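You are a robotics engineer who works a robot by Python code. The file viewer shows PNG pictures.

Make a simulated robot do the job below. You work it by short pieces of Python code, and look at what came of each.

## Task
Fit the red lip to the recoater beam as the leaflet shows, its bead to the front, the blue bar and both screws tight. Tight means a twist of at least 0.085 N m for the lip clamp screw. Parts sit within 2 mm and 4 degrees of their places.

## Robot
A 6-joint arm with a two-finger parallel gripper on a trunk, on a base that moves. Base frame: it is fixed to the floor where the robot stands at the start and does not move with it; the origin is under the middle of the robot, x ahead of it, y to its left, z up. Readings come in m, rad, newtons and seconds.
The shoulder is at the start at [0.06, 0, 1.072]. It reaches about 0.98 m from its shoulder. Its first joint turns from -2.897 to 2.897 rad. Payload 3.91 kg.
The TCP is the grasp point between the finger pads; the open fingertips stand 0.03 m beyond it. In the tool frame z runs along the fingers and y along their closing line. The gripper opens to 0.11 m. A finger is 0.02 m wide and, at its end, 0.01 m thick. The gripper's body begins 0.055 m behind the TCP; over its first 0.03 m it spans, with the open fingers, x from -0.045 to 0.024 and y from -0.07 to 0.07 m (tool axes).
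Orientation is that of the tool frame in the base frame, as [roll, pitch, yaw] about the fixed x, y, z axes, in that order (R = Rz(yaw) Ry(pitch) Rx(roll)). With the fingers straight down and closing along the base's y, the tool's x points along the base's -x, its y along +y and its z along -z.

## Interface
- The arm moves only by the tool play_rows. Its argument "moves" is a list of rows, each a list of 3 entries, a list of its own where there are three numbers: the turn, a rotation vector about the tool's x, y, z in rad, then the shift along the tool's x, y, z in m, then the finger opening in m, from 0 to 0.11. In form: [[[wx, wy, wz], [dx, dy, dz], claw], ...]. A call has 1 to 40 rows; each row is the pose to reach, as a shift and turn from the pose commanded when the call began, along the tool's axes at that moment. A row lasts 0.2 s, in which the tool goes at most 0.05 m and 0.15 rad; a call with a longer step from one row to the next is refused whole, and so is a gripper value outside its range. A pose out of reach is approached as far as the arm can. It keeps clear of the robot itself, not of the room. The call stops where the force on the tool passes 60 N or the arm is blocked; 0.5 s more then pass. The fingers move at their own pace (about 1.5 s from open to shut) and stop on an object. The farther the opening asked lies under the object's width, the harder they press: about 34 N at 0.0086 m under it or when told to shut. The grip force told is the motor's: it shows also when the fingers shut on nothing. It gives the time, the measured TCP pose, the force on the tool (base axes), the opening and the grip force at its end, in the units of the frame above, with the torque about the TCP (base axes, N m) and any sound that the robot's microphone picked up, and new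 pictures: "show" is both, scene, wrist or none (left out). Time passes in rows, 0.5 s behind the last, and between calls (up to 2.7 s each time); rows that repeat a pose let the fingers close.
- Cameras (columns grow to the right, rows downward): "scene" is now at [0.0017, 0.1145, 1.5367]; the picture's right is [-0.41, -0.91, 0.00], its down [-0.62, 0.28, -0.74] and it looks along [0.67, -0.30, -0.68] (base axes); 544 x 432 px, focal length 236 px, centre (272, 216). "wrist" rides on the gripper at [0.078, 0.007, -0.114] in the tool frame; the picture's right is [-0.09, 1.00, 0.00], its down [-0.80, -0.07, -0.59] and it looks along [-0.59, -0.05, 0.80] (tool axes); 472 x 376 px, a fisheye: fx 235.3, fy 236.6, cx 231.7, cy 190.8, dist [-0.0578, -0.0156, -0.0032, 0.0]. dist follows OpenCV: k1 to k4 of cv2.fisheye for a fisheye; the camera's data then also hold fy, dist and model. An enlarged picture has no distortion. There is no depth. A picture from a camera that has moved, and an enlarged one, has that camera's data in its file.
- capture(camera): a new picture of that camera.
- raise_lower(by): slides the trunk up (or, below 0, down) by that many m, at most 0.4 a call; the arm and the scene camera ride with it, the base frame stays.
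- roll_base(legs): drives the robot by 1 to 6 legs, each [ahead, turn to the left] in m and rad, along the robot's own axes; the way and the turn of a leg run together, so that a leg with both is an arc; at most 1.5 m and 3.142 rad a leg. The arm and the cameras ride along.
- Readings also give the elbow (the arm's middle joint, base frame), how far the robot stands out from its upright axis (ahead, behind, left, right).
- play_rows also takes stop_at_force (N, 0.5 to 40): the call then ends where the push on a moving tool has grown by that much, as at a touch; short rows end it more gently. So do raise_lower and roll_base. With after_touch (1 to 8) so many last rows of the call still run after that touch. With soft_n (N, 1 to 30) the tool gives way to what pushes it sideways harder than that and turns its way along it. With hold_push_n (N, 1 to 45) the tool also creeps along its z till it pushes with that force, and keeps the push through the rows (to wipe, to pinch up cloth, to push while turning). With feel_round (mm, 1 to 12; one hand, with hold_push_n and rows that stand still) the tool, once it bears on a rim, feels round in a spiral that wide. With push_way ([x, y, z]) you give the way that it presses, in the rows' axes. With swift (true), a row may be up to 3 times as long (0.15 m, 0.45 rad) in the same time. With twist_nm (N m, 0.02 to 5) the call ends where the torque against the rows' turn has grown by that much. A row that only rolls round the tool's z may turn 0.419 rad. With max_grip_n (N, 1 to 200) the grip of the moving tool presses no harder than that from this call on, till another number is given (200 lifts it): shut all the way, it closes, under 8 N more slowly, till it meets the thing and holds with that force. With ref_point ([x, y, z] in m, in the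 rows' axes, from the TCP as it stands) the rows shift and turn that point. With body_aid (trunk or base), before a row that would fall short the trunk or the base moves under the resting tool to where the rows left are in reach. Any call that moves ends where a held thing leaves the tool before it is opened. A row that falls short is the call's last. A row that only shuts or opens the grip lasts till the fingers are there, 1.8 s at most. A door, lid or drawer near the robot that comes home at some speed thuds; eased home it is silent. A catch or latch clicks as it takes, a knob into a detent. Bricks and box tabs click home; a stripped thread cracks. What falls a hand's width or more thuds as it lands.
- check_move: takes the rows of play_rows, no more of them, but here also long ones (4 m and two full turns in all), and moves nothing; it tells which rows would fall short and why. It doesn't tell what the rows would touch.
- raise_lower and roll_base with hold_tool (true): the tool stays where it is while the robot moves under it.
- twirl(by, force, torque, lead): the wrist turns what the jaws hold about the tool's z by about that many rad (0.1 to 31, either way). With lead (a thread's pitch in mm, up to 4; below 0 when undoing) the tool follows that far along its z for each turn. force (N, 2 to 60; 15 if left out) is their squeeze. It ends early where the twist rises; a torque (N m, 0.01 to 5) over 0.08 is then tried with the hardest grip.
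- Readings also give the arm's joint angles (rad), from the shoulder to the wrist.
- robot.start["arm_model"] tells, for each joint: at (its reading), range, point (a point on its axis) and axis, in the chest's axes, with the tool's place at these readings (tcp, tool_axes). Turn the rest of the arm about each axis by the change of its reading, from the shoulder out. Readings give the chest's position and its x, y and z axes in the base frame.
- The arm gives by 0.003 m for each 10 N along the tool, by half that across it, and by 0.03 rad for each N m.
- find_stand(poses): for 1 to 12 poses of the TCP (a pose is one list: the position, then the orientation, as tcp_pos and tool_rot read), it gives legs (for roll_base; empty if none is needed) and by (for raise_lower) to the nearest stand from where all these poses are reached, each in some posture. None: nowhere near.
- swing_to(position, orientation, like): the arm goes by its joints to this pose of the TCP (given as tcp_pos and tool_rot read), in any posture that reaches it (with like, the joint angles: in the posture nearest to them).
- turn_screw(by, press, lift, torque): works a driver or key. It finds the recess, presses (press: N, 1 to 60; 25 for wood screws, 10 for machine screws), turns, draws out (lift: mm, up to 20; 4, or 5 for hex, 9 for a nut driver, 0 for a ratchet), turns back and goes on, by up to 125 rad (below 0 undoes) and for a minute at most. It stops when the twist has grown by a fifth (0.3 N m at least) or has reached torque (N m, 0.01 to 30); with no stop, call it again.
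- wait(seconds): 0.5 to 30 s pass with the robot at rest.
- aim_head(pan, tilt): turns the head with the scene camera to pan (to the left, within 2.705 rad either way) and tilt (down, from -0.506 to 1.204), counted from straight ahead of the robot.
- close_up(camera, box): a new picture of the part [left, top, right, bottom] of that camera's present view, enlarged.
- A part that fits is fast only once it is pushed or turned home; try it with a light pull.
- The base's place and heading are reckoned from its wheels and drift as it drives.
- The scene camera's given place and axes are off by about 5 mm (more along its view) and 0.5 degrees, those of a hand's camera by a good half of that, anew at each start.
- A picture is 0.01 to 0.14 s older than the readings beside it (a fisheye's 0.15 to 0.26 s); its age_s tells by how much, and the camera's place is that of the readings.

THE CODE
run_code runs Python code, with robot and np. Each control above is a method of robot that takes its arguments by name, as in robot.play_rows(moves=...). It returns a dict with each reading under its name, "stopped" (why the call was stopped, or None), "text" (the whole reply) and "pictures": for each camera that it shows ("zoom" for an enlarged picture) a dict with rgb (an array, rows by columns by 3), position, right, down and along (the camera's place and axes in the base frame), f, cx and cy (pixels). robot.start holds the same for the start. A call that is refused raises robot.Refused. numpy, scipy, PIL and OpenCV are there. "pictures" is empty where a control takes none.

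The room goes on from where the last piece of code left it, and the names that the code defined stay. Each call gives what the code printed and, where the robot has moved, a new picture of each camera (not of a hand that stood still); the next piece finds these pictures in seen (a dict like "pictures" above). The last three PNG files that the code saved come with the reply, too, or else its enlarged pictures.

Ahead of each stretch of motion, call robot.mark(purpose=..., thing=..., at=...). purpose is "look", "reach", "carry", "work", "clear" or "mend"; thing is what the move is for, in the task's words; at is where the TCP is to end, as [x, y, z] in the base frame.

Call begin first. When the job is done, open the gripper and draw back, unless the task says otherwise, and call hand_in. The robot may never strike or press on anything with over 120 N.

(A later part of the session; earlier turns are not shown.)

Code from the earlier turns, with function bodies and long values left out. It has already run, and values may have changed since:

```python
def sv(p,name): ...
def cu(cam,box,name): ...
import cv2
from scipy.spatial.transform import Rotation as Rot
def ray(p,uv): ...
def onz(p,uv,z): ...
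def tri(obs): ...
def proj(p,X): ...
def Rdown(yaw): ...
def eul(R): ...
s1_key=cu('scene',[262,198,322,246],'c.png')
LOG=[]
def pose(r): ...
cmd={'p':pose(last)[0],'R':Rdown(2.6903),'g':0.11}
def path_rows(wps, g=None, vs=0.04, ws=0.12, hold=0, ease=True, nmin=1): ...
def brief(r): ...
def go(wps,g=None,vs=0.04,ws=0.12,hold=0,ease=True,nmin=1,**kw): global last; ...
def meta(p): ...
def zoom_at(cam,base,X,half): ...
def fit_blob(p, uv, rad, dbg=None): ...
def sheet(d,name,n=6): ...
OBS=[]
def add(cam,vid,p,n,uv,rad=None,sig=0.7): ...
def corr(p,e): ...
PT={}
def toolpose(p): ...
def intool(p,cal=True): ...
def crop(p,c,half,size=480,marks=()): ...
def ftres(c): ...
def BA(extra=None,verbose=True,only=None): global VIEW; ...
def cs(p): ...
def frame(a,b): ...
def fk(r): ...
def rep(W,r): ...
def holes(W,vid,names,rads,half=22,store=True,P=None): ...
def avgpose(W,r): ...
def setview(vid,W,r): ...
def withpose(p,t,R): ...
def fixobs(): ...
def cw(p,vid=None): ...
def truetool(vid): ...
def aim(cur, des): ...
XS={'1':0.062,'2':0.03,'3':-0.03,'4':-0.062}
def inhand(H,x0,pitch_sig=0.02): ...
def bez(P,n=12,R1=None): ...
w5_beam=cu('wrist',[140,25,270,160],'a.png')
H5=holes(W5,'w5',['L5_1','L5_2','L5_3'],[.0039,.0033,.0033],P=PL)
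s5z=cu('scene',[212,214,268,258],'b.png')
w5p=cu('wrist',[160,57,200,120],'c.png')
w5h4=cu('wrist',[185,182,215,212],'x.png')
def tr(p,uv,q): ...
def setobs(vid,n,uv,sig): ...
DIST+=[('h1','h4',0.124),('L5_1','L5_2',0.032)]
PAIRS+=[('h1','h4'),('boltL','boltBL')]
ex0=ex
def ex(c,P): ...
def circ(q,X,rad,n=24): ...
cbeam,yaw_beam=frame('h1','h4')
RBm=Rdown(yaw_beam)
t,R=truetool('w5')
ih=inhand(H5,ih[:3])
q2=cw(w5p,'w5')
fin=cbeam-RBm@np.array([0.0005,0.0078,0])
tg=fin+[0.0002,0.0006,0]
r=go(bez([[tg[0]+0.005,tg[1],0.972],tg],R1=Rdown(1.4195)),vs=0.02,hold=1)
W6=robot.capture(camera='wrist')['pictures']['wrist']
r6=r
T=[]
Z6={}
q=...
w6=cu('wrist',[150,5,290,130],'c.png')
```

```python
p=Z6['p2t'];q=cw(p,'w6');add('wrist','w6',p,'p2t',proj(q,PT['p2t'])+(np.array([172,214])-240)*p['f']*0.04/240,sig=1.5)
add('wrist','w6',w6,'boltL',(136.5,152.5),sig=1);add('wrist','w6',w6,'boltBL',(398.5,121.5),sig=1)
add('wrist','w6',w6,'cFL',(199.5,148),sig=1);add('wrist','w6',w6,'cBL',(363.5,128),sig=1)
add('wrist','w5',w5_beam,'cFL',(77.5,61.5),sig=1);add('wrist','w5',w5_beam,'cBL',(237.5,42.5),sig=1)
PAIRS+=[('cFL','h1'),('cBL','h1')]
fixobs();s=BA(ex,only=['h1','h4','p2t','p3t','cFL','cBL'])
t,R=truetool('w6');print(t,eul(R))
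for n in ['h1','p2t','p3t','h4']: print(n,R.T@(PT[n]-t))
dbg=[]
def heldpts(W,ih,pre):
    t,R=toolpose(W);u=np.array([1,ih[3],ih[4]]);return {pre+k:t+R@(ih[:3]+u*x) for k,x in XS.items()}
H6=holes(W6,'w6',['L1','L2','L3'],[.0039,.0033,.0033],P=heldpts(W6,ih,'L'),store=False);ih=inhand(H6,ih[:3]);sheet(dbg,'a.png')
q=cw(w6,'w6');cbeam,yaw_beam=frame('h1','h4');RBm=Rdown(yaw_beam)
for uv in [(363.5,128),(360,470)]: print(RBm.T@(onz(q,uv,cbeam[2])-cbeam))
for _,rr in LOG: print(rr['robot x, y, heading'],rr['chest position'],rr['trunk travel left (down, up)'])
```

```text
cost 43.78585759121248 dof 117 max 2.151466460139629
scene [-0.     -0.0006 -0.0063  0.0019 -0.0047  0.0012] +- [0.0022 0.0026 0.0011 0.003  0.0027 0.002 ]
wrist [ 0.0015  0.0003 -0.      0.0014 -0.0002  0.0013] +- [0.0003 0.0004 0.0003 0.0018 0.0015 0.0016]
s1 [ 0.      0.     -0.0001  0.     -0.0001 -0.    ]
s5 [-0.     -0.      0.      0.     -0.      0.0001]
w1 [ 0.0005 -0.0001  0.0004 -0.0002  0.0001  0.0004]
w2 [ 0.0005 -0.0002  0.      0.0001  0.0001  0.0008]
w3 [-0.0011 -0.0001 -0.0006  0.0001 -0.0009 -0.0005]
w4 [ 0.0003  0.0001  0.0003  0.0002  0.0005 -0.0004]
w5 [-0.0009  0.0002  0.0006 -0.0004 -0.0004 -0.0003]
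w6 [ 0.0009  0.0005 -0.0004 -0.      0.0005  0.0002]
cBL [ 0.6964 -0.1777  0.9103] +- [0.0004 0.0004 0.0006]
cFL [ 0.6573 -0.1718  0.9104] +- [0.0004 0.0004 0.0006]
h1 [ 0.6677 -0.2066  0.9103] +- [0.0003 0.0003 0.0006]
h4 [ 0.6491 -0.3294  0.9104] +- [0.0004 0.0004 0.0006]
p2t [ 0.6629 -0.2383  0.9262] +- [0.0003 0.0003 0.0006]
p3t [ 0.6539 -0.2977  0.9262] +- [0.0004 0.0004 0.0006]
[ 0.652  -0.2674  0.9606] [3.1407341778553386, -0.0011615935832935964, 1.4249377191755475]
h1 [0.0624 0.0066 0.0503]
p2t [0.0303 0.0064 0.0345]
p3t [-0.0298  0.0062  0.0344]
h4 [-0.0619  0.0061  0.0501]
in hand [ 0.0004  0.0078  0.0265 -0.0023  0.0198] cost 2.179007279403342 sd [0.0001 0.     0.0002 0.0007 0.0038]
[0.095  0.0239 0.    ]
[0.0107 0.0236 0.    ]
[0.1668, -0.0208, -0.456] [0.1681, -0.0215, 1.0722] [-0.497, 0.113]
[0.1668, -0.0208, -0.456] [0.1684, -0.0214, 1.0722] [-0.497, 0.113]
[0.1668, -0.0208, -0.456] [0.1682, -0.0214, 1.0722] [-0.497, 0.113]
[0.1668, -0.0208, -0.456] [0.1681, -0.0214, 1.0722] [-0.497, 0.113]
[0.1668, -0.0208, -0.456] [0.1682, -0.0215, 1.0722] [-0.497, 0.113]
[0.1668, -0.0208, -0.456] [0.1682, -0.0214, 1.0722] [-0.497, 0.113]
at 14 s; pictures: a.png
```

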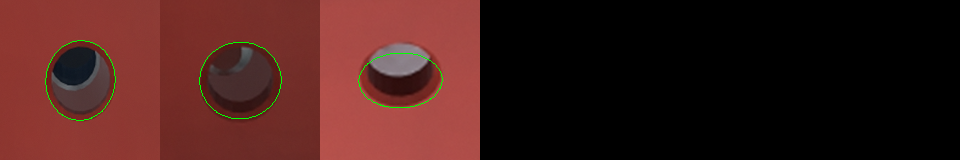

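```python
def rel(d,w=(0,0,0)): return cmd['p']+cmd['R']@np.array(d,float),cmd['R']@Rot.from_rotvec(w).as_matrix()
r=go([rel([0,-0.0015,0.0012]),rel([0,-0.0015,0.0208])],vs=0.002,stop_at_force=6,hold=1)
W7=robot.capture(camera='wrist')['pictures']['wrist'];rep(W7,r);r7=r
s7=cu('scene',[208,220,268,268],'b.png');w7=cu('wrist',[140,15,310,220],'c.png')
```

```text
t 15.8 tcp [0.6506, -0.2682, 0.9553] rot [3.139, -0.001, 1.419] F [3.2, -0.5, -0.3] M [0.03, -0.08, -0.02] w 0.0391 gf 20.3 q [0.021, 0.452, 0.0, 1.972, 0.002, 0.714, 1.248] stopped stopped in row 6: the force on the tool changed by as much as was asked; the commanded pose now lies on the row's line, as far along as the tool got
  > joints allow a turn about the tool's z of: [1.745, -4.189]
  > stopped in row 6: the force on the tool changed by as much as was asked; the commanded pose now lies on the row's line, as far along as the tool got
  cmd [ 0.6506 -0.2682  0.9553] rows 14
cam  [ 0.6492 -0.2684  0.9556] [ 3.1376 -0.0001  1.4211]
fk   [ 0.6487 -0.2677  0.9556] [ 3.1383 -0.0001  1.4197]
read [ 0.6506 -0.2682  0.9553] [ 3.139 -0.001  1.419]
cmd  [ 0.6506 -0.2682  0.9553] [3.1416 0.     1.4195]
at 16 s; pictures: scene, wrist, b.png, c.png
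```

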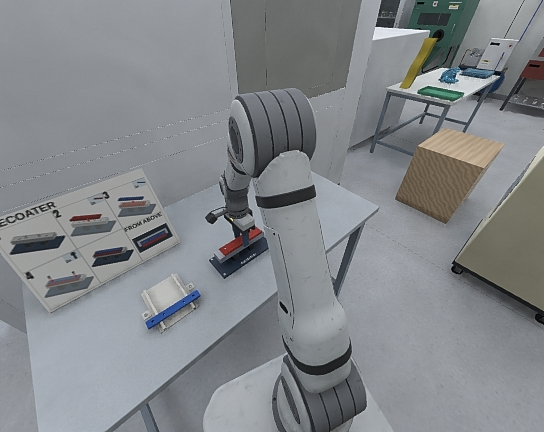

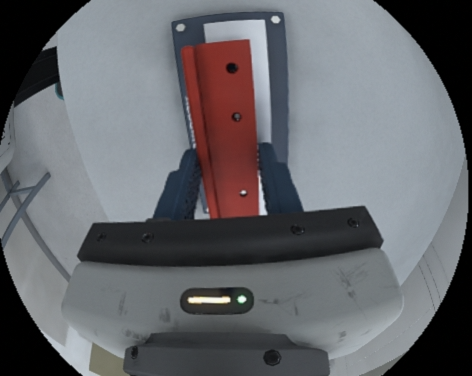

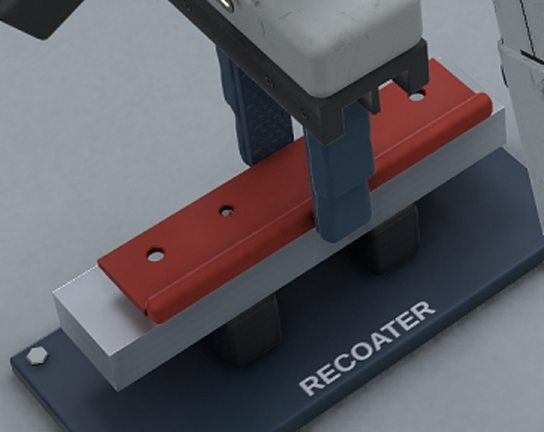

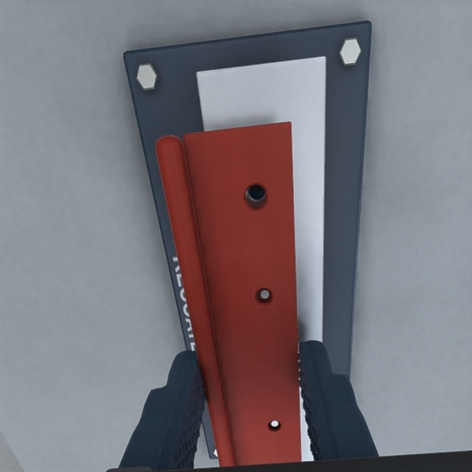

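```python
def peek(W,ih,names=('L2','L3'),rad=0.0033):
    P=heldpts(W,ih,'L');T=[]
    for n in names:
        p=zoom_at('wrist',cw(W),P[n],15);q=cw(p);T.append(crop(p,proj(q,P[n]),p['f']*0.04,marks=circ(q,P[n],rad,8)))
    sheet(T,'a.png',len(T))
peek(W7,np.array([0.0007,0.0078,0.0262,-0.0021,0.0025]),('L1','L2','L3'))
```

```text
at 16 s; pictures: a.png
```

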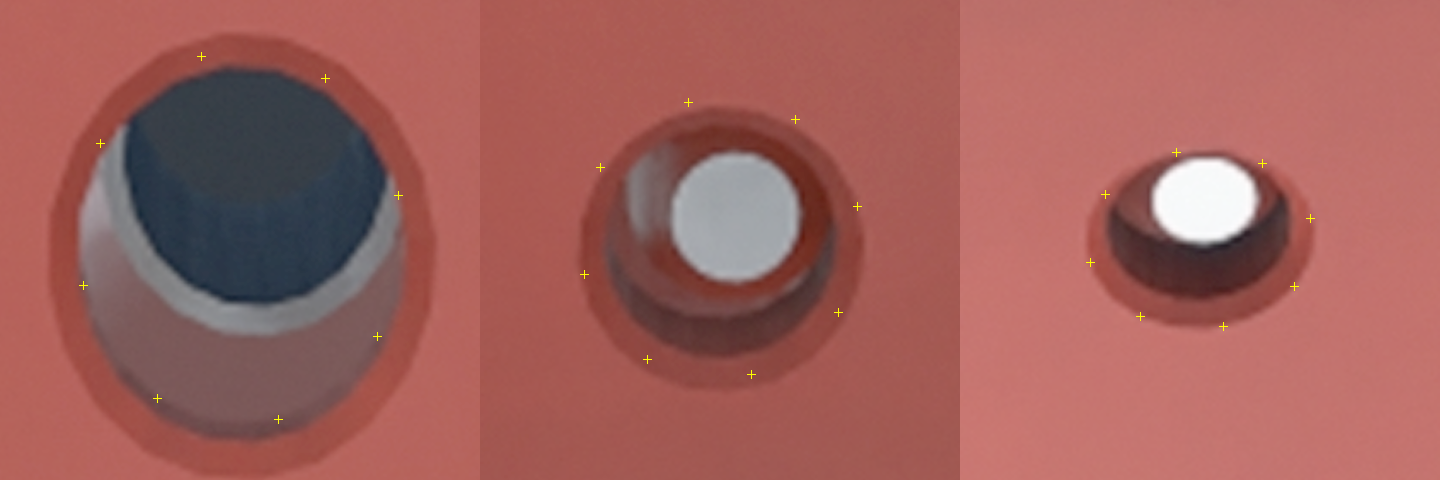

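```python
cmd['p']=np.array([0.6499,-0.2667,0.9555])
r=go([rel([0,0.0006,0.0008]),rel([0,0.0006,0.0162])],vs=0.002,stop_at_force=12,hold=2)
W8=robot.capture(camera='wrist')['pictures']['wrist'];rep(W8,r);r8=r
s8=cu('scene',[208,224,268,272],'b.png');w8=cu('wrist',[140,15,310,220],'c.png')
```

```text
t 18.5 tcp [0.6508, -0.2679, 0.9416] rot [3.135, 0.0, 1.419] F [-0.1, -1.7, 5.5] M [-0.04, -0.1, -0.03] w 0.0391 gf 20.3 q [0.021, 0.478, 0.0, 1.979, 0.002, 0.679, 1.248] stopped None
  > mean force: [0.11, -1.46, 5.21]
  > joints allow a turn about the tool's z of: [1.745, -4.189]
  cmd [ 0.6505 -0.2668  0.9393] rows 13
cam  [ 0.6506 -0.267   0.9417] [3.1347 0.0014 1.4214]
fk   [ 0.65   -0.2662  0.9412] [3.1358 0.0005 1.4197]
read [ 0.6508 -0.2679  0.9416] [3.135 0.    1.419]
cmd  [ 0.6505 -0.2668  0.9393] [3.1416 0.     1.4195]
at 19 s; pictures: scene, wrist, b.png, c.png
```

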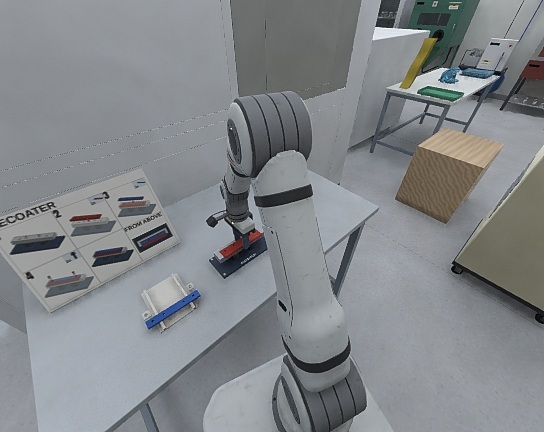

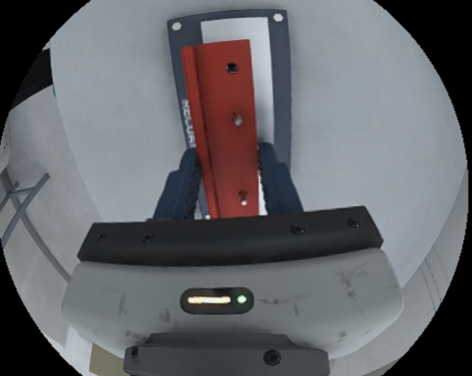

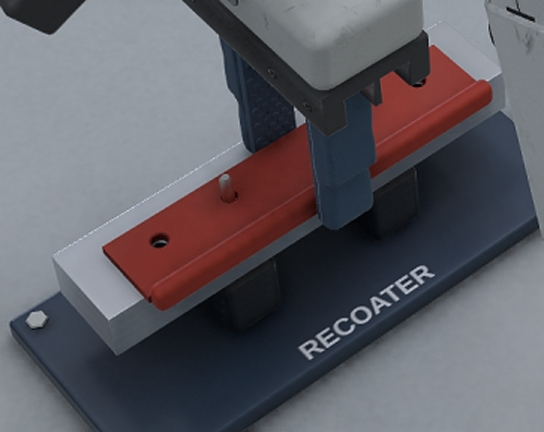

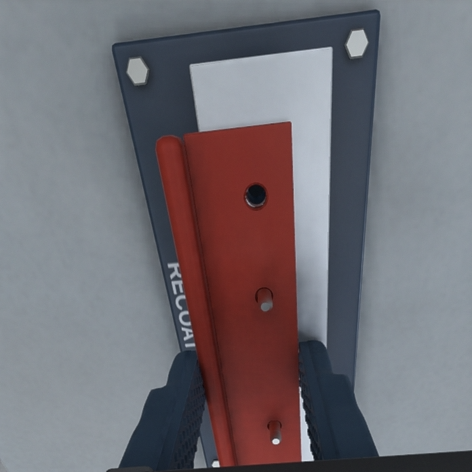

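```python
robot.mark(purpose='clear',thing='red lip',at=(cmd['p']+[0,0,0.04]).tolist())
r=go([(cmd['p']+[0,0,0.0012],None)],g=0.05,hold=1)
cb,yaw_bar=frame('bh1','bh4');RB=Rdown(yaw_bar);gb=np.r_[cb[:2],cb[2]+0.026];print(gb,yaw_bar)
robot.mark(purpose='reach',thing='blue bar',at=gb.tolist())
p=cmd['p']
r=go(bez([p+[0,0,0.07],p+[0,0.02,0.06],gb+[0,-0.02,0.10],gb+[0,0,0.08],gb+[0,0,0.012]],n=20,R1=RB)+[(gb,RB)],vs=0.035,hold=1)
W9=robot.capture(camera='wrist')['pictures']['wrist'];rep(W9,r);r9=r;setview('w9',W9,r9)
dbg=[];H9=holes(W9,'w9',['bh1','bh2','bh3'],[.0039,.0033,.0033]);fixobs();sheet(dbg,'a.png')
ib=inhand(H9,[0,0,0.026])
s9=cu('scene',[205,226,275,282],'b.png')
```

```text
t 19.3 tcp [0.6501, -0.2671, 0.9427] rot [3.139, 0.001, 1.419] F [-0.6, 1.5, 3.5] M [0.08, -0.07, 0.04] w 0.0503 gf 0.0 q [0.019, 0.478, 0.0, 1.977, 0.0, 0.684, 1.251] stopped None
  > joints allow a turn about the tool's z of: [1.745, -4.189]
  cmd [ 0.6505 -0.2668  0.9405] rows 2
[0.6557 0.0157 0.8945] 1.3864374925999554
t 22.4 tcp [0.655, 0.0152, 0.8952] rot [-3.14, 0.003, 1.387] F [-0.8, -0.4, 0.4] M [0.0, -0.01, -0.01] w 0.0504 gf 0.1 q [-0.595, 0.501, 0.0, 2.129, 0.0, 0.513, 1.899] stopped None
  > joints allow a turn about the tool's z of: [1.047, -4.887]
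  cmd [0.6557 0.0157 0.8945] rows 14
cam  [0.6546 0.0145 0.8955] [-3.1394  0.0014  1.3892]
fk   [0.6553 0.0157 0.8946] [-3.1402  0.0004  1.3862]
read [0.655  0.0152 0.8952] [-3.14   0.003  1.387]
cmd  [0.6557 0.0157 0.8945] [3.1416 0.     1.3864]
in hand [0.0005 0.0004 0.0262 0.0012 0.0177] cost 0.8189446245141062 sd [0.0001 0.     0.0002 0.0007 0.0038]
at 22 s; pictures: scene, wrist, a.png, b.png
```

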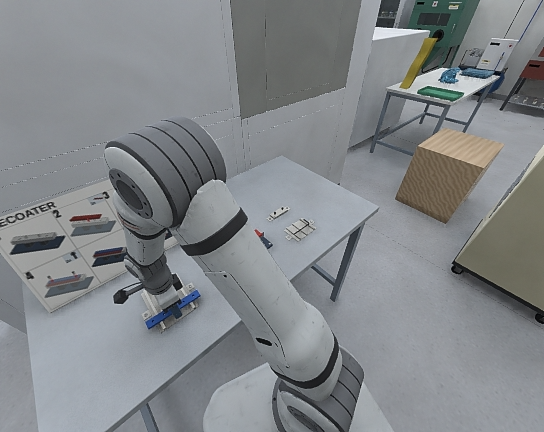

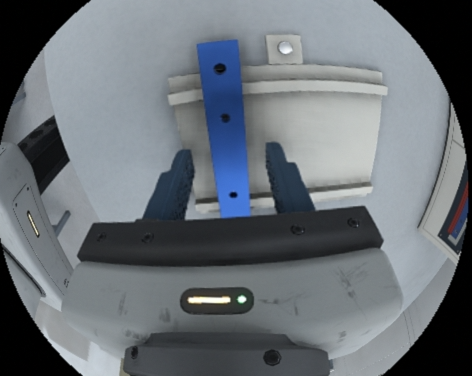

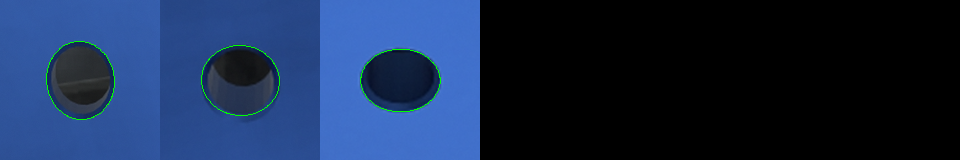

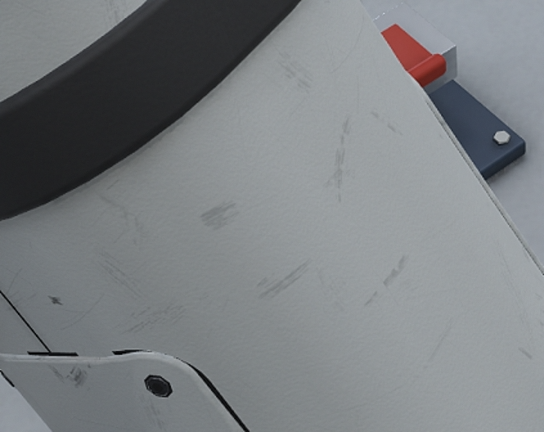

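```python
r=go([(cmd['p'],None)],g=0.0,max_grip_n=25,hold=1)
Wt=robot.capture(camera='wrist')['pictures']['wrist']
dbg=[];Ht=holes(Wt,'t',['bh1','bh2','bh3'],[.0039,.0033,.0033],store=False);ib=inhand(Ht,[0,0,0.026],0.002)
assert 0.021<r['gripper_width']<0.026
cbeam,yaw_beam=frame('h1','h4');RBm=Rdown(yaw_beam);print(cbeam,yaw_beam)
fin=cbeam-RBm@np.array([ib[0],ib[1],0]);fin[2]=0.9485
robot.mark(purpose='carry',thing='blue bar',at=fin.tolist())
p=cmd['p'];tg=np.r_[fin[:2],0.9645];Rt=Rdown(yaw_beam+ib[3])
r=go(bez([p+[0,0,0.09],p+[0,-0.02,0.12],tg+[0,0.03,0.035],tg+[0,0,0.03],tg+[0,0,0.005]],n=20,R1=Rt)+[(tg,Rt)],vs=0.032,hold=1)
W10=robot.capture(camera='wrist')['pictures']['wrist'];rep(W10,r);r10=r;setview('w10',W10,r10)
H10=holes(W10,'t',['L1','L2','L3'],[.0039,.0033,.0033],P=heldpts(W10,ib,'L'),store=False);ib=inhand(H10,[0,0,0.026],0.002)
sheet(dbg,'a.png')
s10=cu('scene',[208,220,268,268],'b.png');w10=cu('wrist',[150,5,290,130],'c.png')
```

```text
t 24.4 tcp [0.6554, 0.0152, 0.8956] rot [-3.14, 0.003, 1.387] F [-0.8, 0.8, 0.7] M [0.07, -0.03, 0.01] w 0.0239 gf 20.5 q [-0.595, 0.501, 0.0, 2.128, 0.0, 0.515, 1.899] stopped None
  > mean force: [-0.29, 0.05, 0.36]
  > joints allow a turn about the tool's z of: [1.047, -4.887]
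  cmd [0.6557 0.0157 0.8945] rows 2
in hand [ 0.0008 -0.0001  0.0269  0.0018  0.0061] cost 44.57304975957169 sd [0.     0.     0.0001 0.0007 0.0018]
[ 0.6584 -0.268   0.9104] 1.4211735231541263
t 27.6 tcp [0.6582, -0.2687, 0.964] rot [3.14, -0.002, 1.423] F [-0.2, 0.3, -0.7] M [0.0, 0.03, -0.01] w 0.0239 gf 20.7 q [0.017, 0.452, 0.0, 1.941, 0.0, 0.747, 1.25] stopped None
  > joints allow a turn about the tool's z of: [1.745, -4.189]
  cmd [ 0.6584 -0.2688  0.9645] rows 15
cam  [ 0.6578 -0.269   0.9633] [3.1389 0.0007 1.4266]
fk   [ 0.6569 -0.2677  0.9638] [3.1404 0.0004 1.4232]
read [ 0.6582 -0.2687  0.964 ] [ 3.14  -0.002  1.423]
cmd  [ 0.6584 -0.2688  0.9645] [3.1416 0.     1.423 ]
in hand [ 0.0008 -0.      0.0268  0.0015  0.0047] cost 32.02442406069246 sd [0.     0.     0.0001 0.0007 0.0018]
at 28 s; pictures: scene, wrist, a.png, b.png, c.png
```

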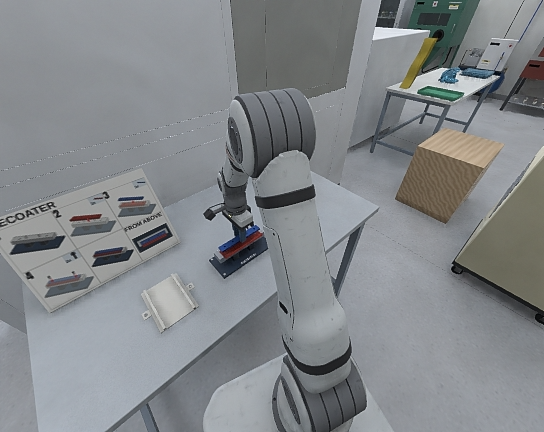

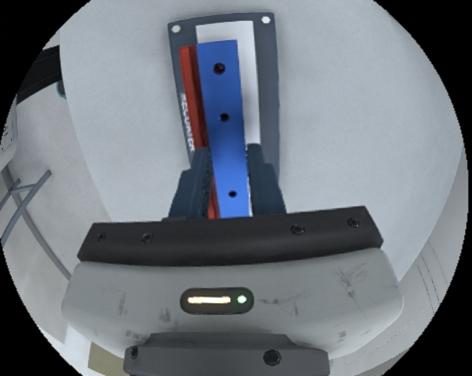

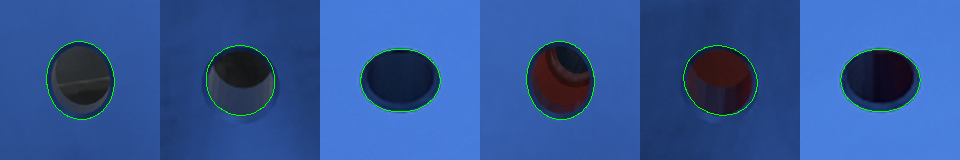

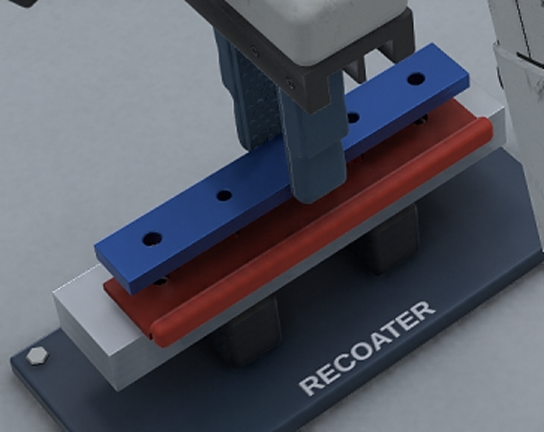

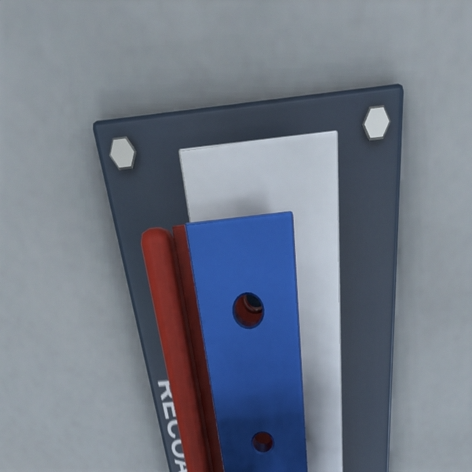

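```python
for n,uv in [('boltL',(122.5,153)),('boltBL',(377,123)),('cFL',(179,149)),('cBL',(337.5,130))]: add('wrist','w10',w10,n,uv,sig=1)
setview('w8',W8,r8);setview('w7',W7,r7)
fixobs();s=BA(ex,only=['h1','h4','p2t','p3t'])
t,R=truetool('w10');print(t,eul(R))
for n in ['h1','p2t','p3t','h4']: print(n,R.T@(PT[n]-t))
ib=inhand({k:H10[k] for k in ('L1','L3')},[0,0,0.026],0.002)
q=cw(w10,'w10');cbeam,yaw_beam=frame('h1','h4');RBm=Rdown(yaw_beam)
for uv in [(337.5,130),(340.5,470)]: print(RBm.T@(onz(q,uv,cbeam[2])-cbeam))
T=[]
for n,X,rad in [('L1',PT['h1']+[0,0,0.004],0.0039),('L2',PT['p2t'],0.0015)]:
    p=H10[n][0];q=cw(p,'w10');T.append(crop(p,H10[n][1],p['f']*0.05,marks=circ(q,X,rad,16)))
sheet(T,'a.png',2)
```

```text
cost 59.489542568781076 dof 131 max 2.247618963311956
scene [-0.0003 -0.0008 -0.006   0.0016 -0.0045  0.0015] +- [0.0022 0.0026 0.0011 0.003  0.0027 0.002 ]
wrist [ 0.0016  0.0004  0.      0.0018 -0.0004  0.0015] +- [0.0003 0.0003 0.0003 0.0017 0.0014 0.0015]
s1 [ 0.      0.     -0.0001 -0.     -0.0001 -0.    ]
s5 [-0. -0.  0.  0. -0.  0.]
w1 [ 0.0005 -0.      0.0003 -0.0002  0.0003  0.0005]
w10 [-0.0001  0.0004 -0.0003 -0.0001 -0.0001 -0.0002]
w2 [ 0.0004 -0.0002 -0.      0.0001  0.0001  0.0008]
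w3 [-0.0011  0.     -0.0008 -0.0001 -0.0009 -0.0006]
w4 [ 0.0002  0.0002  0.0001 -0.0001  0.0004 -0.0004]
w5 [-0.0008  0.0001  0.0008 -0.0004 -0.0003 -0.0002]
w6 [ 0.001   0.0003 -0.0003 -0.      0.0005  0.0003]
w9 [ 0.0001 -0.0004  0.0005  0.0005  0.     -0.    ]
h1 [ 0.6678 -0.2065  0.9102] +- [0.0003 0.0003 0.0006]
h4 [ 0.6492 -0.3293  0.9102] +- [0.0004 0.0003 0.0006]
p2t [ 0.663  -0.2382  0.926 ] +- [0.0003 0.0003 0.0006]
p3t [ 0.654  -0.2977  0.926 ] +- [0.0003 0.0003 0.0006]
[ 0.6576 -0.2687  0.9642] [3.139965466276033, -0.00024615147561335426, 1.4243838487155163]
h1 [0.063  0.0009 0.0541]
p2t [0.0309 0.0008 0.0382]
p3t [-0.0292  0.0006  0.0382]
h4 [-0.0612  0.0005  0.054 ]
in hand [ 0.0008 -0.0001  0.0265  0.0021  0.    ] cost 2.362086710931701e-25 sd [0.     0.     0.0001 0.0007 0.002 ]
[0.095  0.0238 0.    ]
[0.0091 0.0231 0.    ]
at 28 s; pictures: a.png
```

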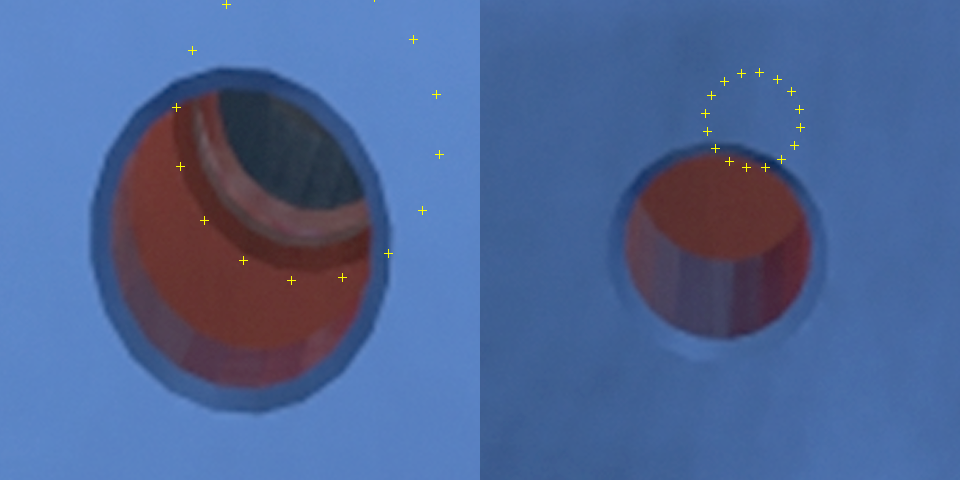

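```python
r=go([rel([0.0002,0.0009,0.0015]),rel([0.0002,0.0009,0.0172])],vs=0.002,stop_at_force=12,hold=2)
W11=robot.capture(camera='wrist')['pictures']['wrist'];rep(W11,r);r11=r
s11=cu('scene',[208,224,268,272],'b.png');w11=cu('wrist',[140,15,310,220],'c.png')
peek(W11,ib,('L1','L2','L3'))
```

```text
t 30.7 tcp [0.6586, -0.2689, 0.9528] rot [-3.137, 0.0, 1.422] F [-0.4, -0.6, 1.1] M [-0.01, 0.01, -0.01] w 0.0239 gf 20.5 q [0.016, 0.476, 0.0, 1.941, -0.002, 0.728, 1.255] stopped stopped in row 13: the force on the tool changed by as much as was asked; the commanded pose now lies on the row's line, as far along as the tool got
  > mean force: [-0.31, -0.48, 11.29]
  > joints allow a turn about the tool's z of: [1.745, -4.189]
  > stopped in row 13: the force on the tool changed by as much as was asked; the commanded pose now lies on the row's line, as far along as the tool got
  cmd [ 0.6586 -0.2689  0.9528] rows 13
cam  [ 0.6574 -0.2684  0.9516] [-3.1387 -0.0004  1.4253]
fk   [ 0.658 -0.268  0.952] [-3.1377  0.0001  1.4207]
read [ 0.6586 -0.2689  0.9528] [-3.137  0.     1.422]
cmd  [ 0.6586 -0.2689  0.9528] [3.1416 0.     1.423 ]
at 31 s; pictures: scene, wrist, b.png, c.png, a.png
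```

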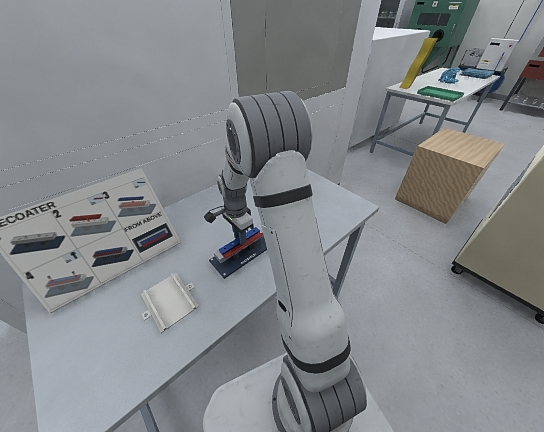

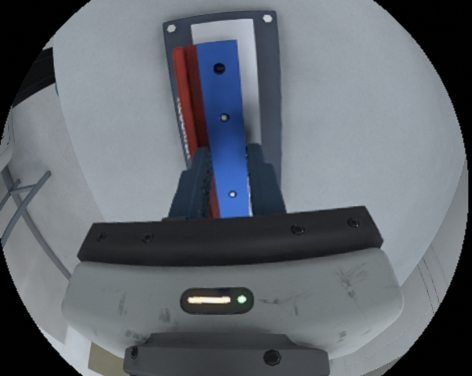

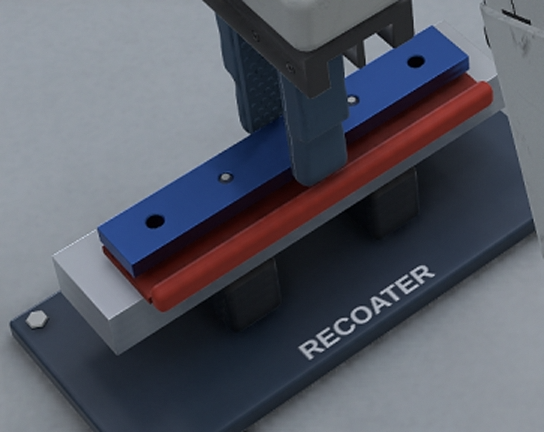

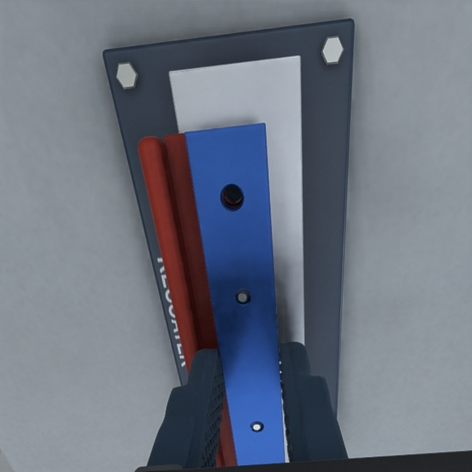

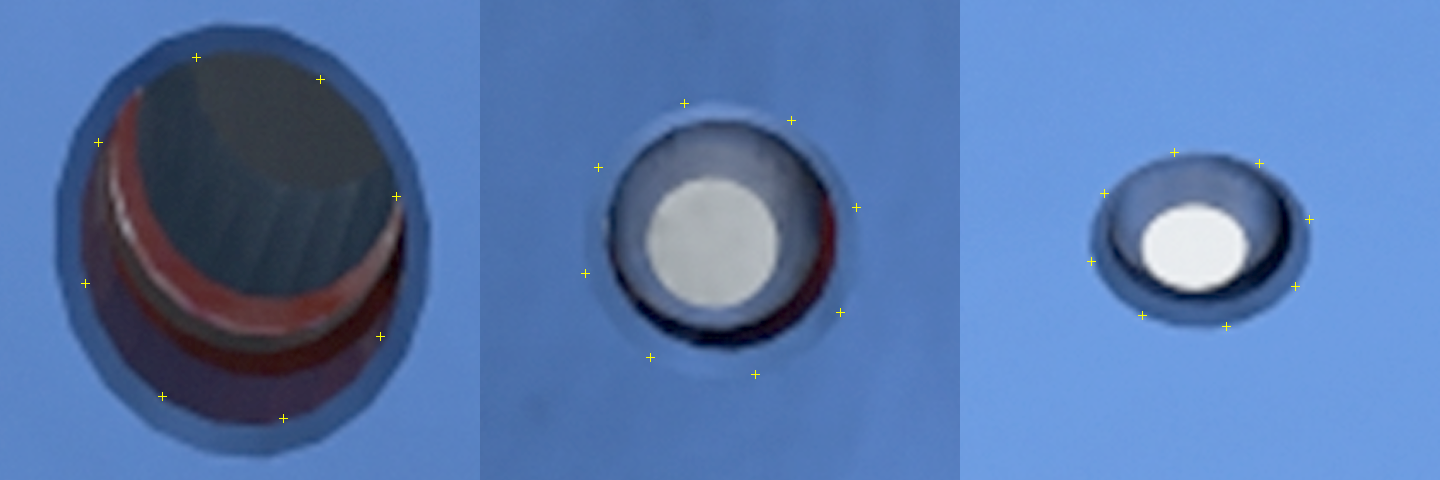

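```python
cmd['p']=np.array([0.6593,-0.2687,0.952])
robot.mark(purpose='clear',thing='blue bar',at=[0.6593,-0.2687,0.9525])
r=go([(cmd['p']+[0,0,0.0005],None)],g=0.032,hold=1)
W12=robot.capture(camera='wrist')['pictures']['wrist'];rep(W12,r);r12=r;setview('w12',W12,r12)
s12=cu('scene',[210,228,262,270],'b.png');w12=cu('wrist',[150,5,290,130],'c.png')
peek(W12,ib,('L1','L2','L3'))
```

```text
t 31.4 tcp [0.659, -0.269, 0.9529] rot [-3.137, 0.0, 1.422] F [-0.2, 0.6, 0.6] M [-0.03, -0.01, 0.0] w 0.0318 gf 0.1 q [0.016, 0.476, 0.0, 1.939, -0.002, 0.73, 1.255] stopped None
  > joints allow a turn about the tool's z of: [1.745, -4.189]
  cmd [ 0.6593 -0.2687  0.9525] rows 2
cam  [ 0.6578 -0.2685  0.9517] [-3.1385 -0.0004  1.4253]
fk   [ 0.6584 -0.2683  0.9527] [-3.1378  0.0002  1.4207]
read [ 0.659  -0.269   0.9529] [-3.137  0.     1.422]
cmd  [ 0.6593 -0.2687  0.9525] [3.1416 0.     1.423 ]
at 31 s; pictures: scene, wrist, b.png, c.png, a.png
```

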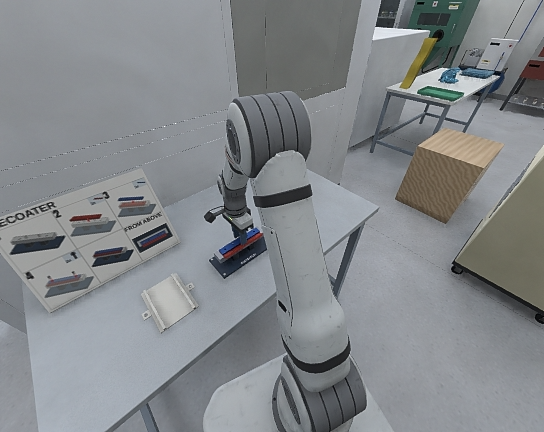

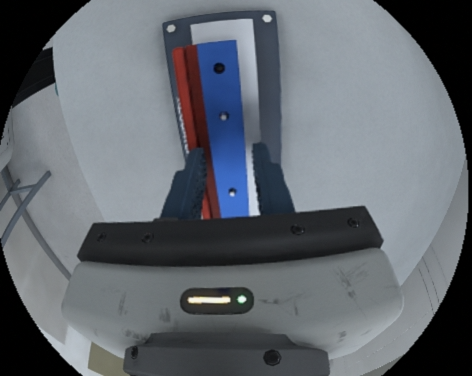

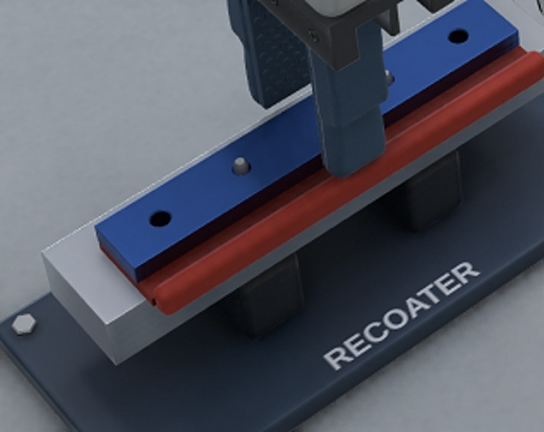

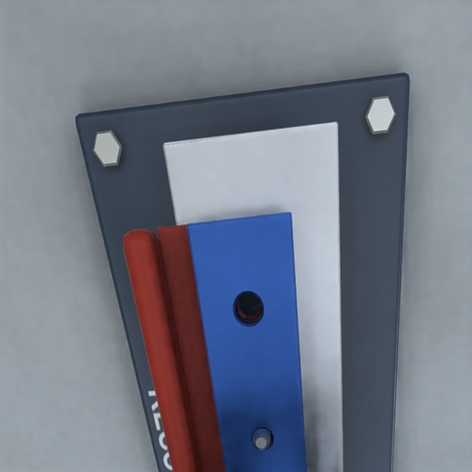

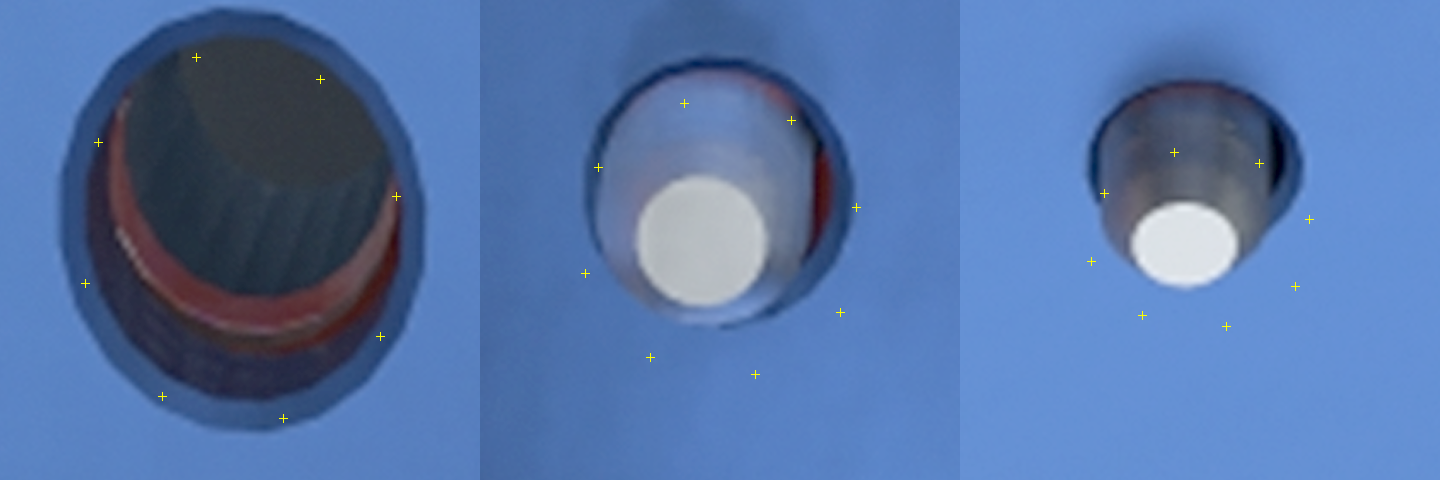

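```python
q=cs(s1_key)
b0=onz(q,(111.5,194),0.850);print(b0)
def zat(q,uv,xy):
    o,d=ray(q,uv);t=(np.array(xy[:2])-o[:2])@d[:2]/(d[:2]@d[:2]);return o+t*d
bt=zat(q,(111,180),b0);print(bt)
for top,bot in [((119,129),(119,147)),((186,90),(186,107.5))]:
    X=onz(q,bot,bt[2]);print(X,zat(q,top,X))
for uv in [(71,147),(111,180),(232,105),(191,76)]: print(onz(q,uv,bt[2]))
for uv in [(71,186),(229,90)]: print(onz(q,uv,0.8545))
sheet([crop(s1_key,(115,155),50),crop(s1_key,(195,105),50)],'a.png',2)
```

```text
[ 0.6817 -0.4842  0.85  ]
[ 0.6819 -0.484   0.8591]
[ 0.6937 -0.5044  0.8591] [ 0.6938 -0.5044  0.8706]
[ 0.6868 -0.5477  0.8591] [ 0.687  -0.5475  0.8703]
[ 0.7115 -0.4897  0.8591]
[ 0.6819 -0.484   0.8591]
[ 0.6705 -0.5635  0.8591]
[ 0.6996 -0.5681  0.8591]
[ 0.697  -0.4725  0.8545]
[ 0.6816 -0.576   0.8545]
at 31 s; pictures: a.png
```

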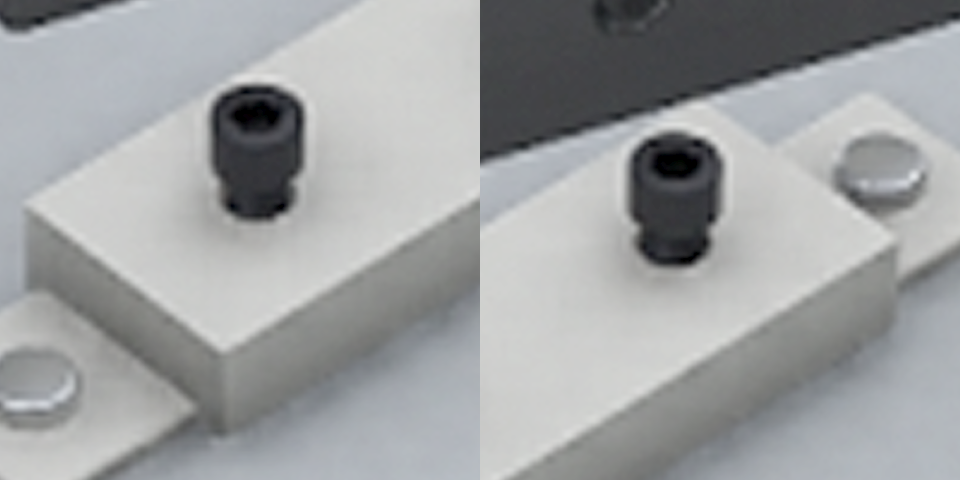

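```python
add('scene','s1',s1_key,'sc1',(118.5,129.3),sig=0.8);add('scene','s1',s1_key,'sc2',(185.6,89),sig=0.8)
add('scene','s1',s1_key,'kBL',(70.2,148),sig=0.8);add('scene','s1',s1_key,'kFL',(111,177.3),sig=0.8)
sc1=onz(cs(s1_key),(118.5,129.3),0.874);print(sc1)
robot.mark(purpose='reach',thing='lip clamp screw',at=[sc1[0],sc1[1],0.90])
p=cmd['p'];tg=np.r_[sc1[:2],0.925];Rt=Rdown(1.42)
r=go(bez([p+[0,0,0.05],p+[0,-0.03,0.06],tg+[0,0.03,0.07],tg+[0,0,0.04],tg+[0,0,0.005]],n=20,R1=Rt)+[(tg,Rt)],vs=0.035,hold=1)
W13=robot.capture(camera='wrist')['pictures']['wrist'];rep(W13,r);r13=r;setview('w13',W13,r13)
w13=cu('wrist',[185,105,270,200],'a.png');s13=cu('scene',[255,180,315,228],'b.png');s13b=cu('scene',[210,228,266,272],'c.png')
```

```text
[ 0.6914 -0.5011  0.874 ]
t 34.1 tcp [0.6912, -0.502, 0.9263] rot [-3.137, 0.0, 1.422] F [1.3, 0.1, 0.1] M [0.0, 0.03, 0.01] w 0.0318 gf 0.0 q [0.316, 0.853, 0.0, 1.311, -0.003, 0.979, 0.953] stopped None
  > joints allow a turn about the tool's z of: [1.92, -3.84]
  cmd [ 0.6914 -0.5011  0.925 ] rows 12
cam  [ 0.6906 -0.5015  0.925 ] [-3.1379  0.0008  1.4256]
fk   [ 0.6911 -0.5015  0.925 ] [-3.1389  0.0011  1.4229]
read [ 0.6912 -0.502   0.9263] [-3.137  0.     1.422]
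cmd  [ 0.6914 -0.5011  0.925 ] [3.1416 0.     1.42  ]
at 34 s; pictures: scene, wrist, a.png, b.png, c.png
```

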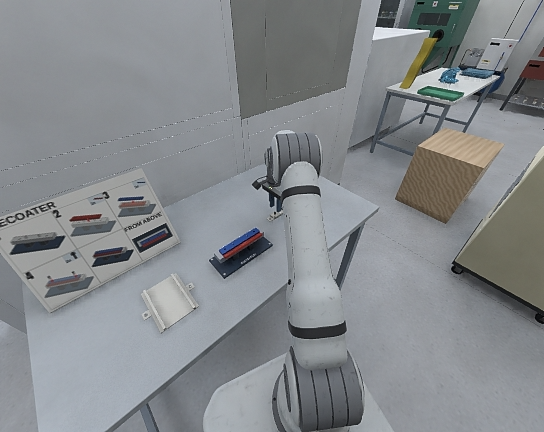

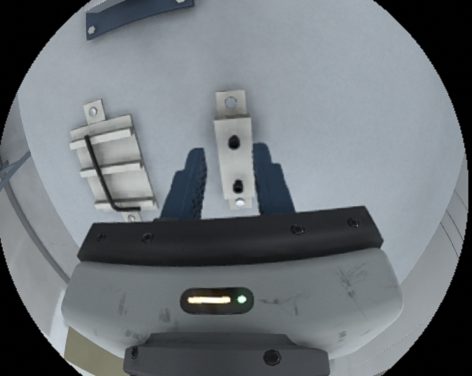

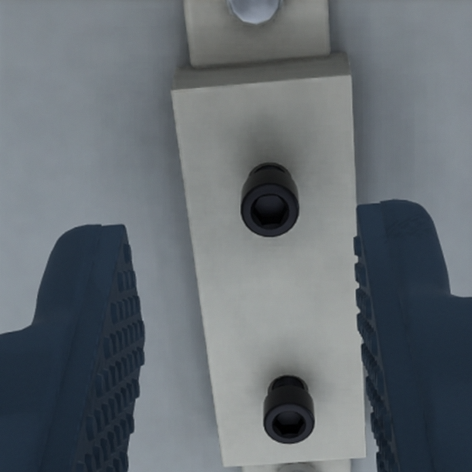

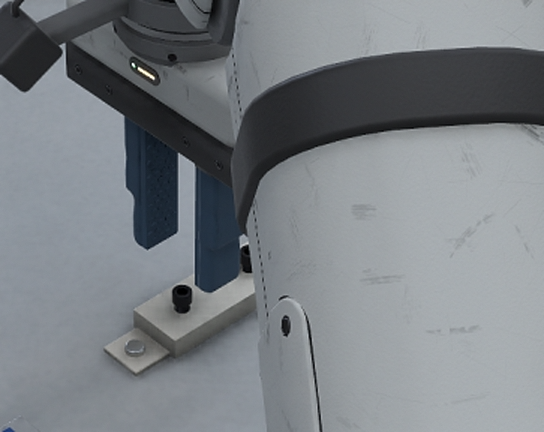

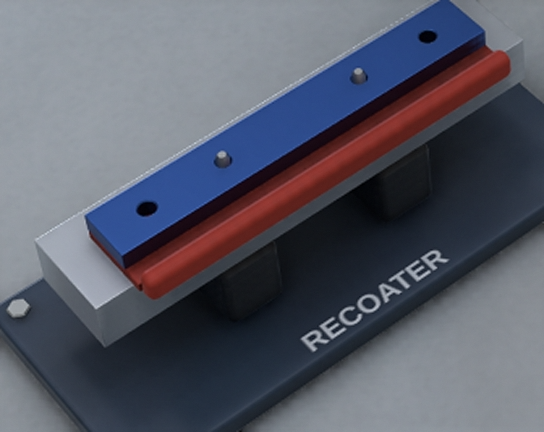

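```python
def cropg(p,c,half,size=480,marks=(),gam=0.45):
    s=size/(2*half);M=np.array([[s,0,size/2-s*c[0]],[0,s,size/2-s*c[1]]])
    t=cv2.warpAffine(np.asarray(p['rgb']).astype(np.uint8),M,(size,size),flags=cv2.INTER_CUBIC)
    t=(255*(t/255.)**gam).astype(np.uint8)
    for m in marks:
        q=M@np.r_[m,1];cv2.circle(t,(int(round(q[0])),int(round(q[1]))),1,(255,255,0),-1)
    return t
for n,uv in [('sc1',(269.7,209.5)),('sc2',(289.3,421.5)),('kBL',(351.5,74)),('kFL',(171,90))]: add('wrist','w13',w13,n,uv,sig=1)
add('scene','s13',s13,'sc1',(182,291.2),sig=0.8)
PAIRS+=[('sc1','sc2'),('kBL','kFL')]
wb=zoom_at('wrist',cw(W13,'w13'),PT['boltR'],14);sv(wb,'b.png');print(proj(cw(wb,'w13'),PT['boltR']),wb['f'])
fixobs();s=BA(ex,only=['sc1','sc2','kBL','kFL','h1','h4'])
t,R=truetool('w13');print(t,eul(R),R.T@(PT['sc1']-t))
q=cw(w13,'w13')
sheet([cropg(w13,proj(q,PT[n]),55,marks=circ(q,PT[n],0.005,24)+circ(q,PT[n]-[0,0,0.006],0.005,24)) for n in('sc1','sc2')],'a.png',2)
```

```text
[283.7336 290.653 ] 842.6
cost 63.63723996939273 dof 139 max 2.253164477422409
scene [ 0.0003 -0.0004 -0.0058  0.0021 -0.0053  0.0017] +- [0.0021 0.0024 0.0009 0.0027 0.0023 0.002 ]
wrist [ 0.0015  0.0004  0.      0.0017 -0.0003  0.0013] +- [0.0003 0.0003 0.0003 0.0017 0.0014 0.0015]
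s1 [ 0.      0.     -0.0001  0.     -0.      0.    ]
s13 [-0.      0.      0.     -0.     -0.0001 -0.    ]
s5 [-0. -0.  0.  0. -0.  0.]
w1 [ 0.0005 -0.      0.0004 -0.0002  0.0003  0.0005]
w10 [-0.0001  0.0004 -0.0003 -0.0001 -0.0001 -0.0002]
w13 [-0.0001  0.0001  0.0001 -0.0001 -0.     -0.    ]
w2 [ 0.0004 -0.0002 -0.      0.0001  0.0001  0.0007]
w3 [-0.0011  0.     -0.0008 -0.0001 -0.0009 -0.0006]
w4 [ 0.0002  0.0002  0.0001 -0.      0.0004 -0.0004]
w5 [-0.0008  0.      0.0007 -0.0004 -0.0003 -0.0002]
w6 [ 0.001   0.0003 -0.0003 -0.      0.0005  0.0003]
w9 [ 0.0001 -0.0004  0.0005  0.0005  0.     -0.    ]
h1 [ 0.6678 -0.2065  0.9102] +- [0.0003 0.0003 0.0006]
h4 [ 0.6493 -0.3293  0.9102] +- [0.0003 0.0003 0.0006]
kBL [ 0.7113 -0.4885  0.8602] +- [0.0005 0.0007 0.0011]
kFL [ 0.682  -0.4841  0.8602] +- [0.0005 0.0007 0.0011]
sc1 [ 0.6939 -0.5039  0.8707] +- [0.0005 0.0008 0.0011]
sc2 [ 0.6875 -0.5473  0.8707] +- [0.0005 0.001  0.0011]
[ 0.6908 -0.5017  0.9255] [-3.1378683042508344, 0.0007057899648237331, 1.4234769859256522] [-0.0017  0.0036  0.0547]
at 34 s; pictures: b.png, a.png
```

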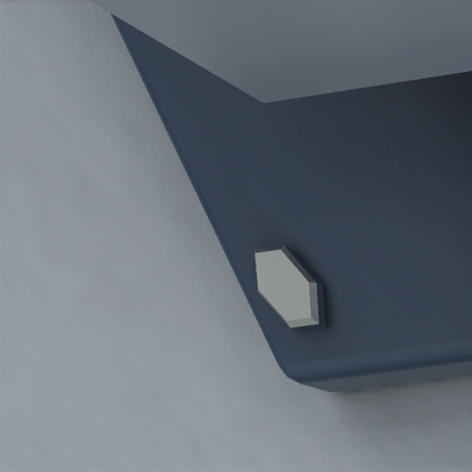

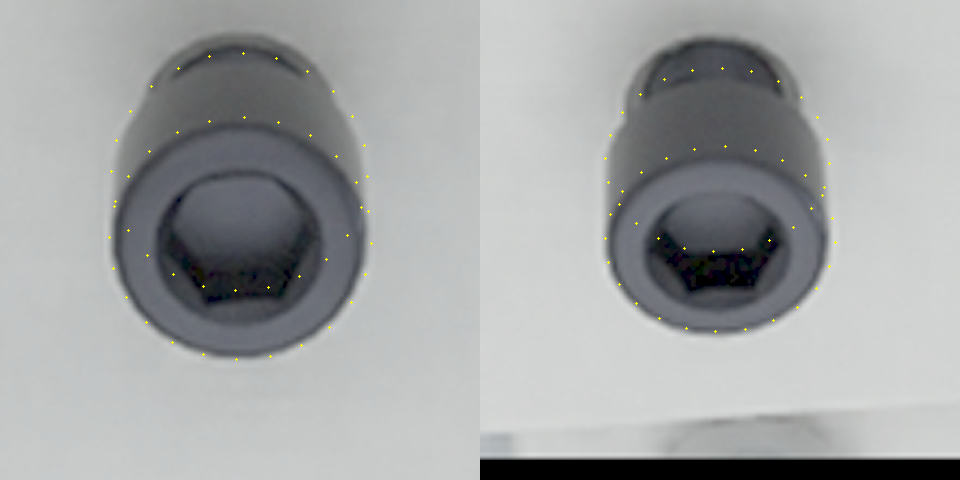

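```python
add('wrist','w13',wb,'boltR',(282.5,285),sig=1.5);fixobs();s=BA(ex,verbose=False);print(PT['sc1'],PT['sc2'],VIEW['w13'])
t,R=truetool('w13')
tg=PT['sc1']+[0,0,0.0248];tg=tg+0.5*(cmd['p']-t)
robot.mark(purpose='reach',thing='lip clamp screw',at=tg.tolist())
r=go(bez([tg+[0,0,0.015],tg]),g=0.022,vs=0.012,hold=1)
W14=robot.capture(camera='wrist')['pictures']['wrist'];rep(W14,r);r14=r;setview('w14',W14,r14)
w14=cu('wrist',[185,115,270,215],'a.png');s14=cu('scene',[258,197,298,229],'b.png')
print([proj(cw(w14,'w14'),PT[n]) for n in ('sc1','sc2','kBL','kFL')])
```

```text
[ 0.6939 -0.5039  0.8708] [ 0.6875 -0.5473  0.8708] [-0.0001  0.0001  0.0001 -0.0001  0.     -0.0001]
t 35.5 tcp [0.6933, -0.5052, 0.896] rot [-3.137, 0.0, 1.422] F [-0.7, 0.9, 0.5] M [-0.01, -0.03, 0.0] w 0.0218 gf 0.0 q [0.316, 0.902, 0.0, 1.304, -0.003, 0.939, 0.955] stopped None
  > joints allow a turn about the tool's z of: [1.92, -3.84]
  cmd [ 0.6942 -0.5036  0.8954] rows 6
cam  [ 0.6945 -0.5041  0.8962] [-3.1379  0.0009  1.4247]
fk   [ 0.6932 -0.5035  0.8951] [-3.1372 -0.0001  1.421 ]
read [ 0.6933 -0.5052  0.896 ] [-3.137  0.     1.422]
cmd  [ 0.6942 -0.5036  0.8954] [3.1416 0.     1.42  ]
[array([246.6604, 224.8357]), array([271.4688, 447.0491]), array([337.4393,  74.136 ]), array([136.3461,  91.774 ])]
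at 36 s; pictures: scene, wrist, a.png, b.png
```

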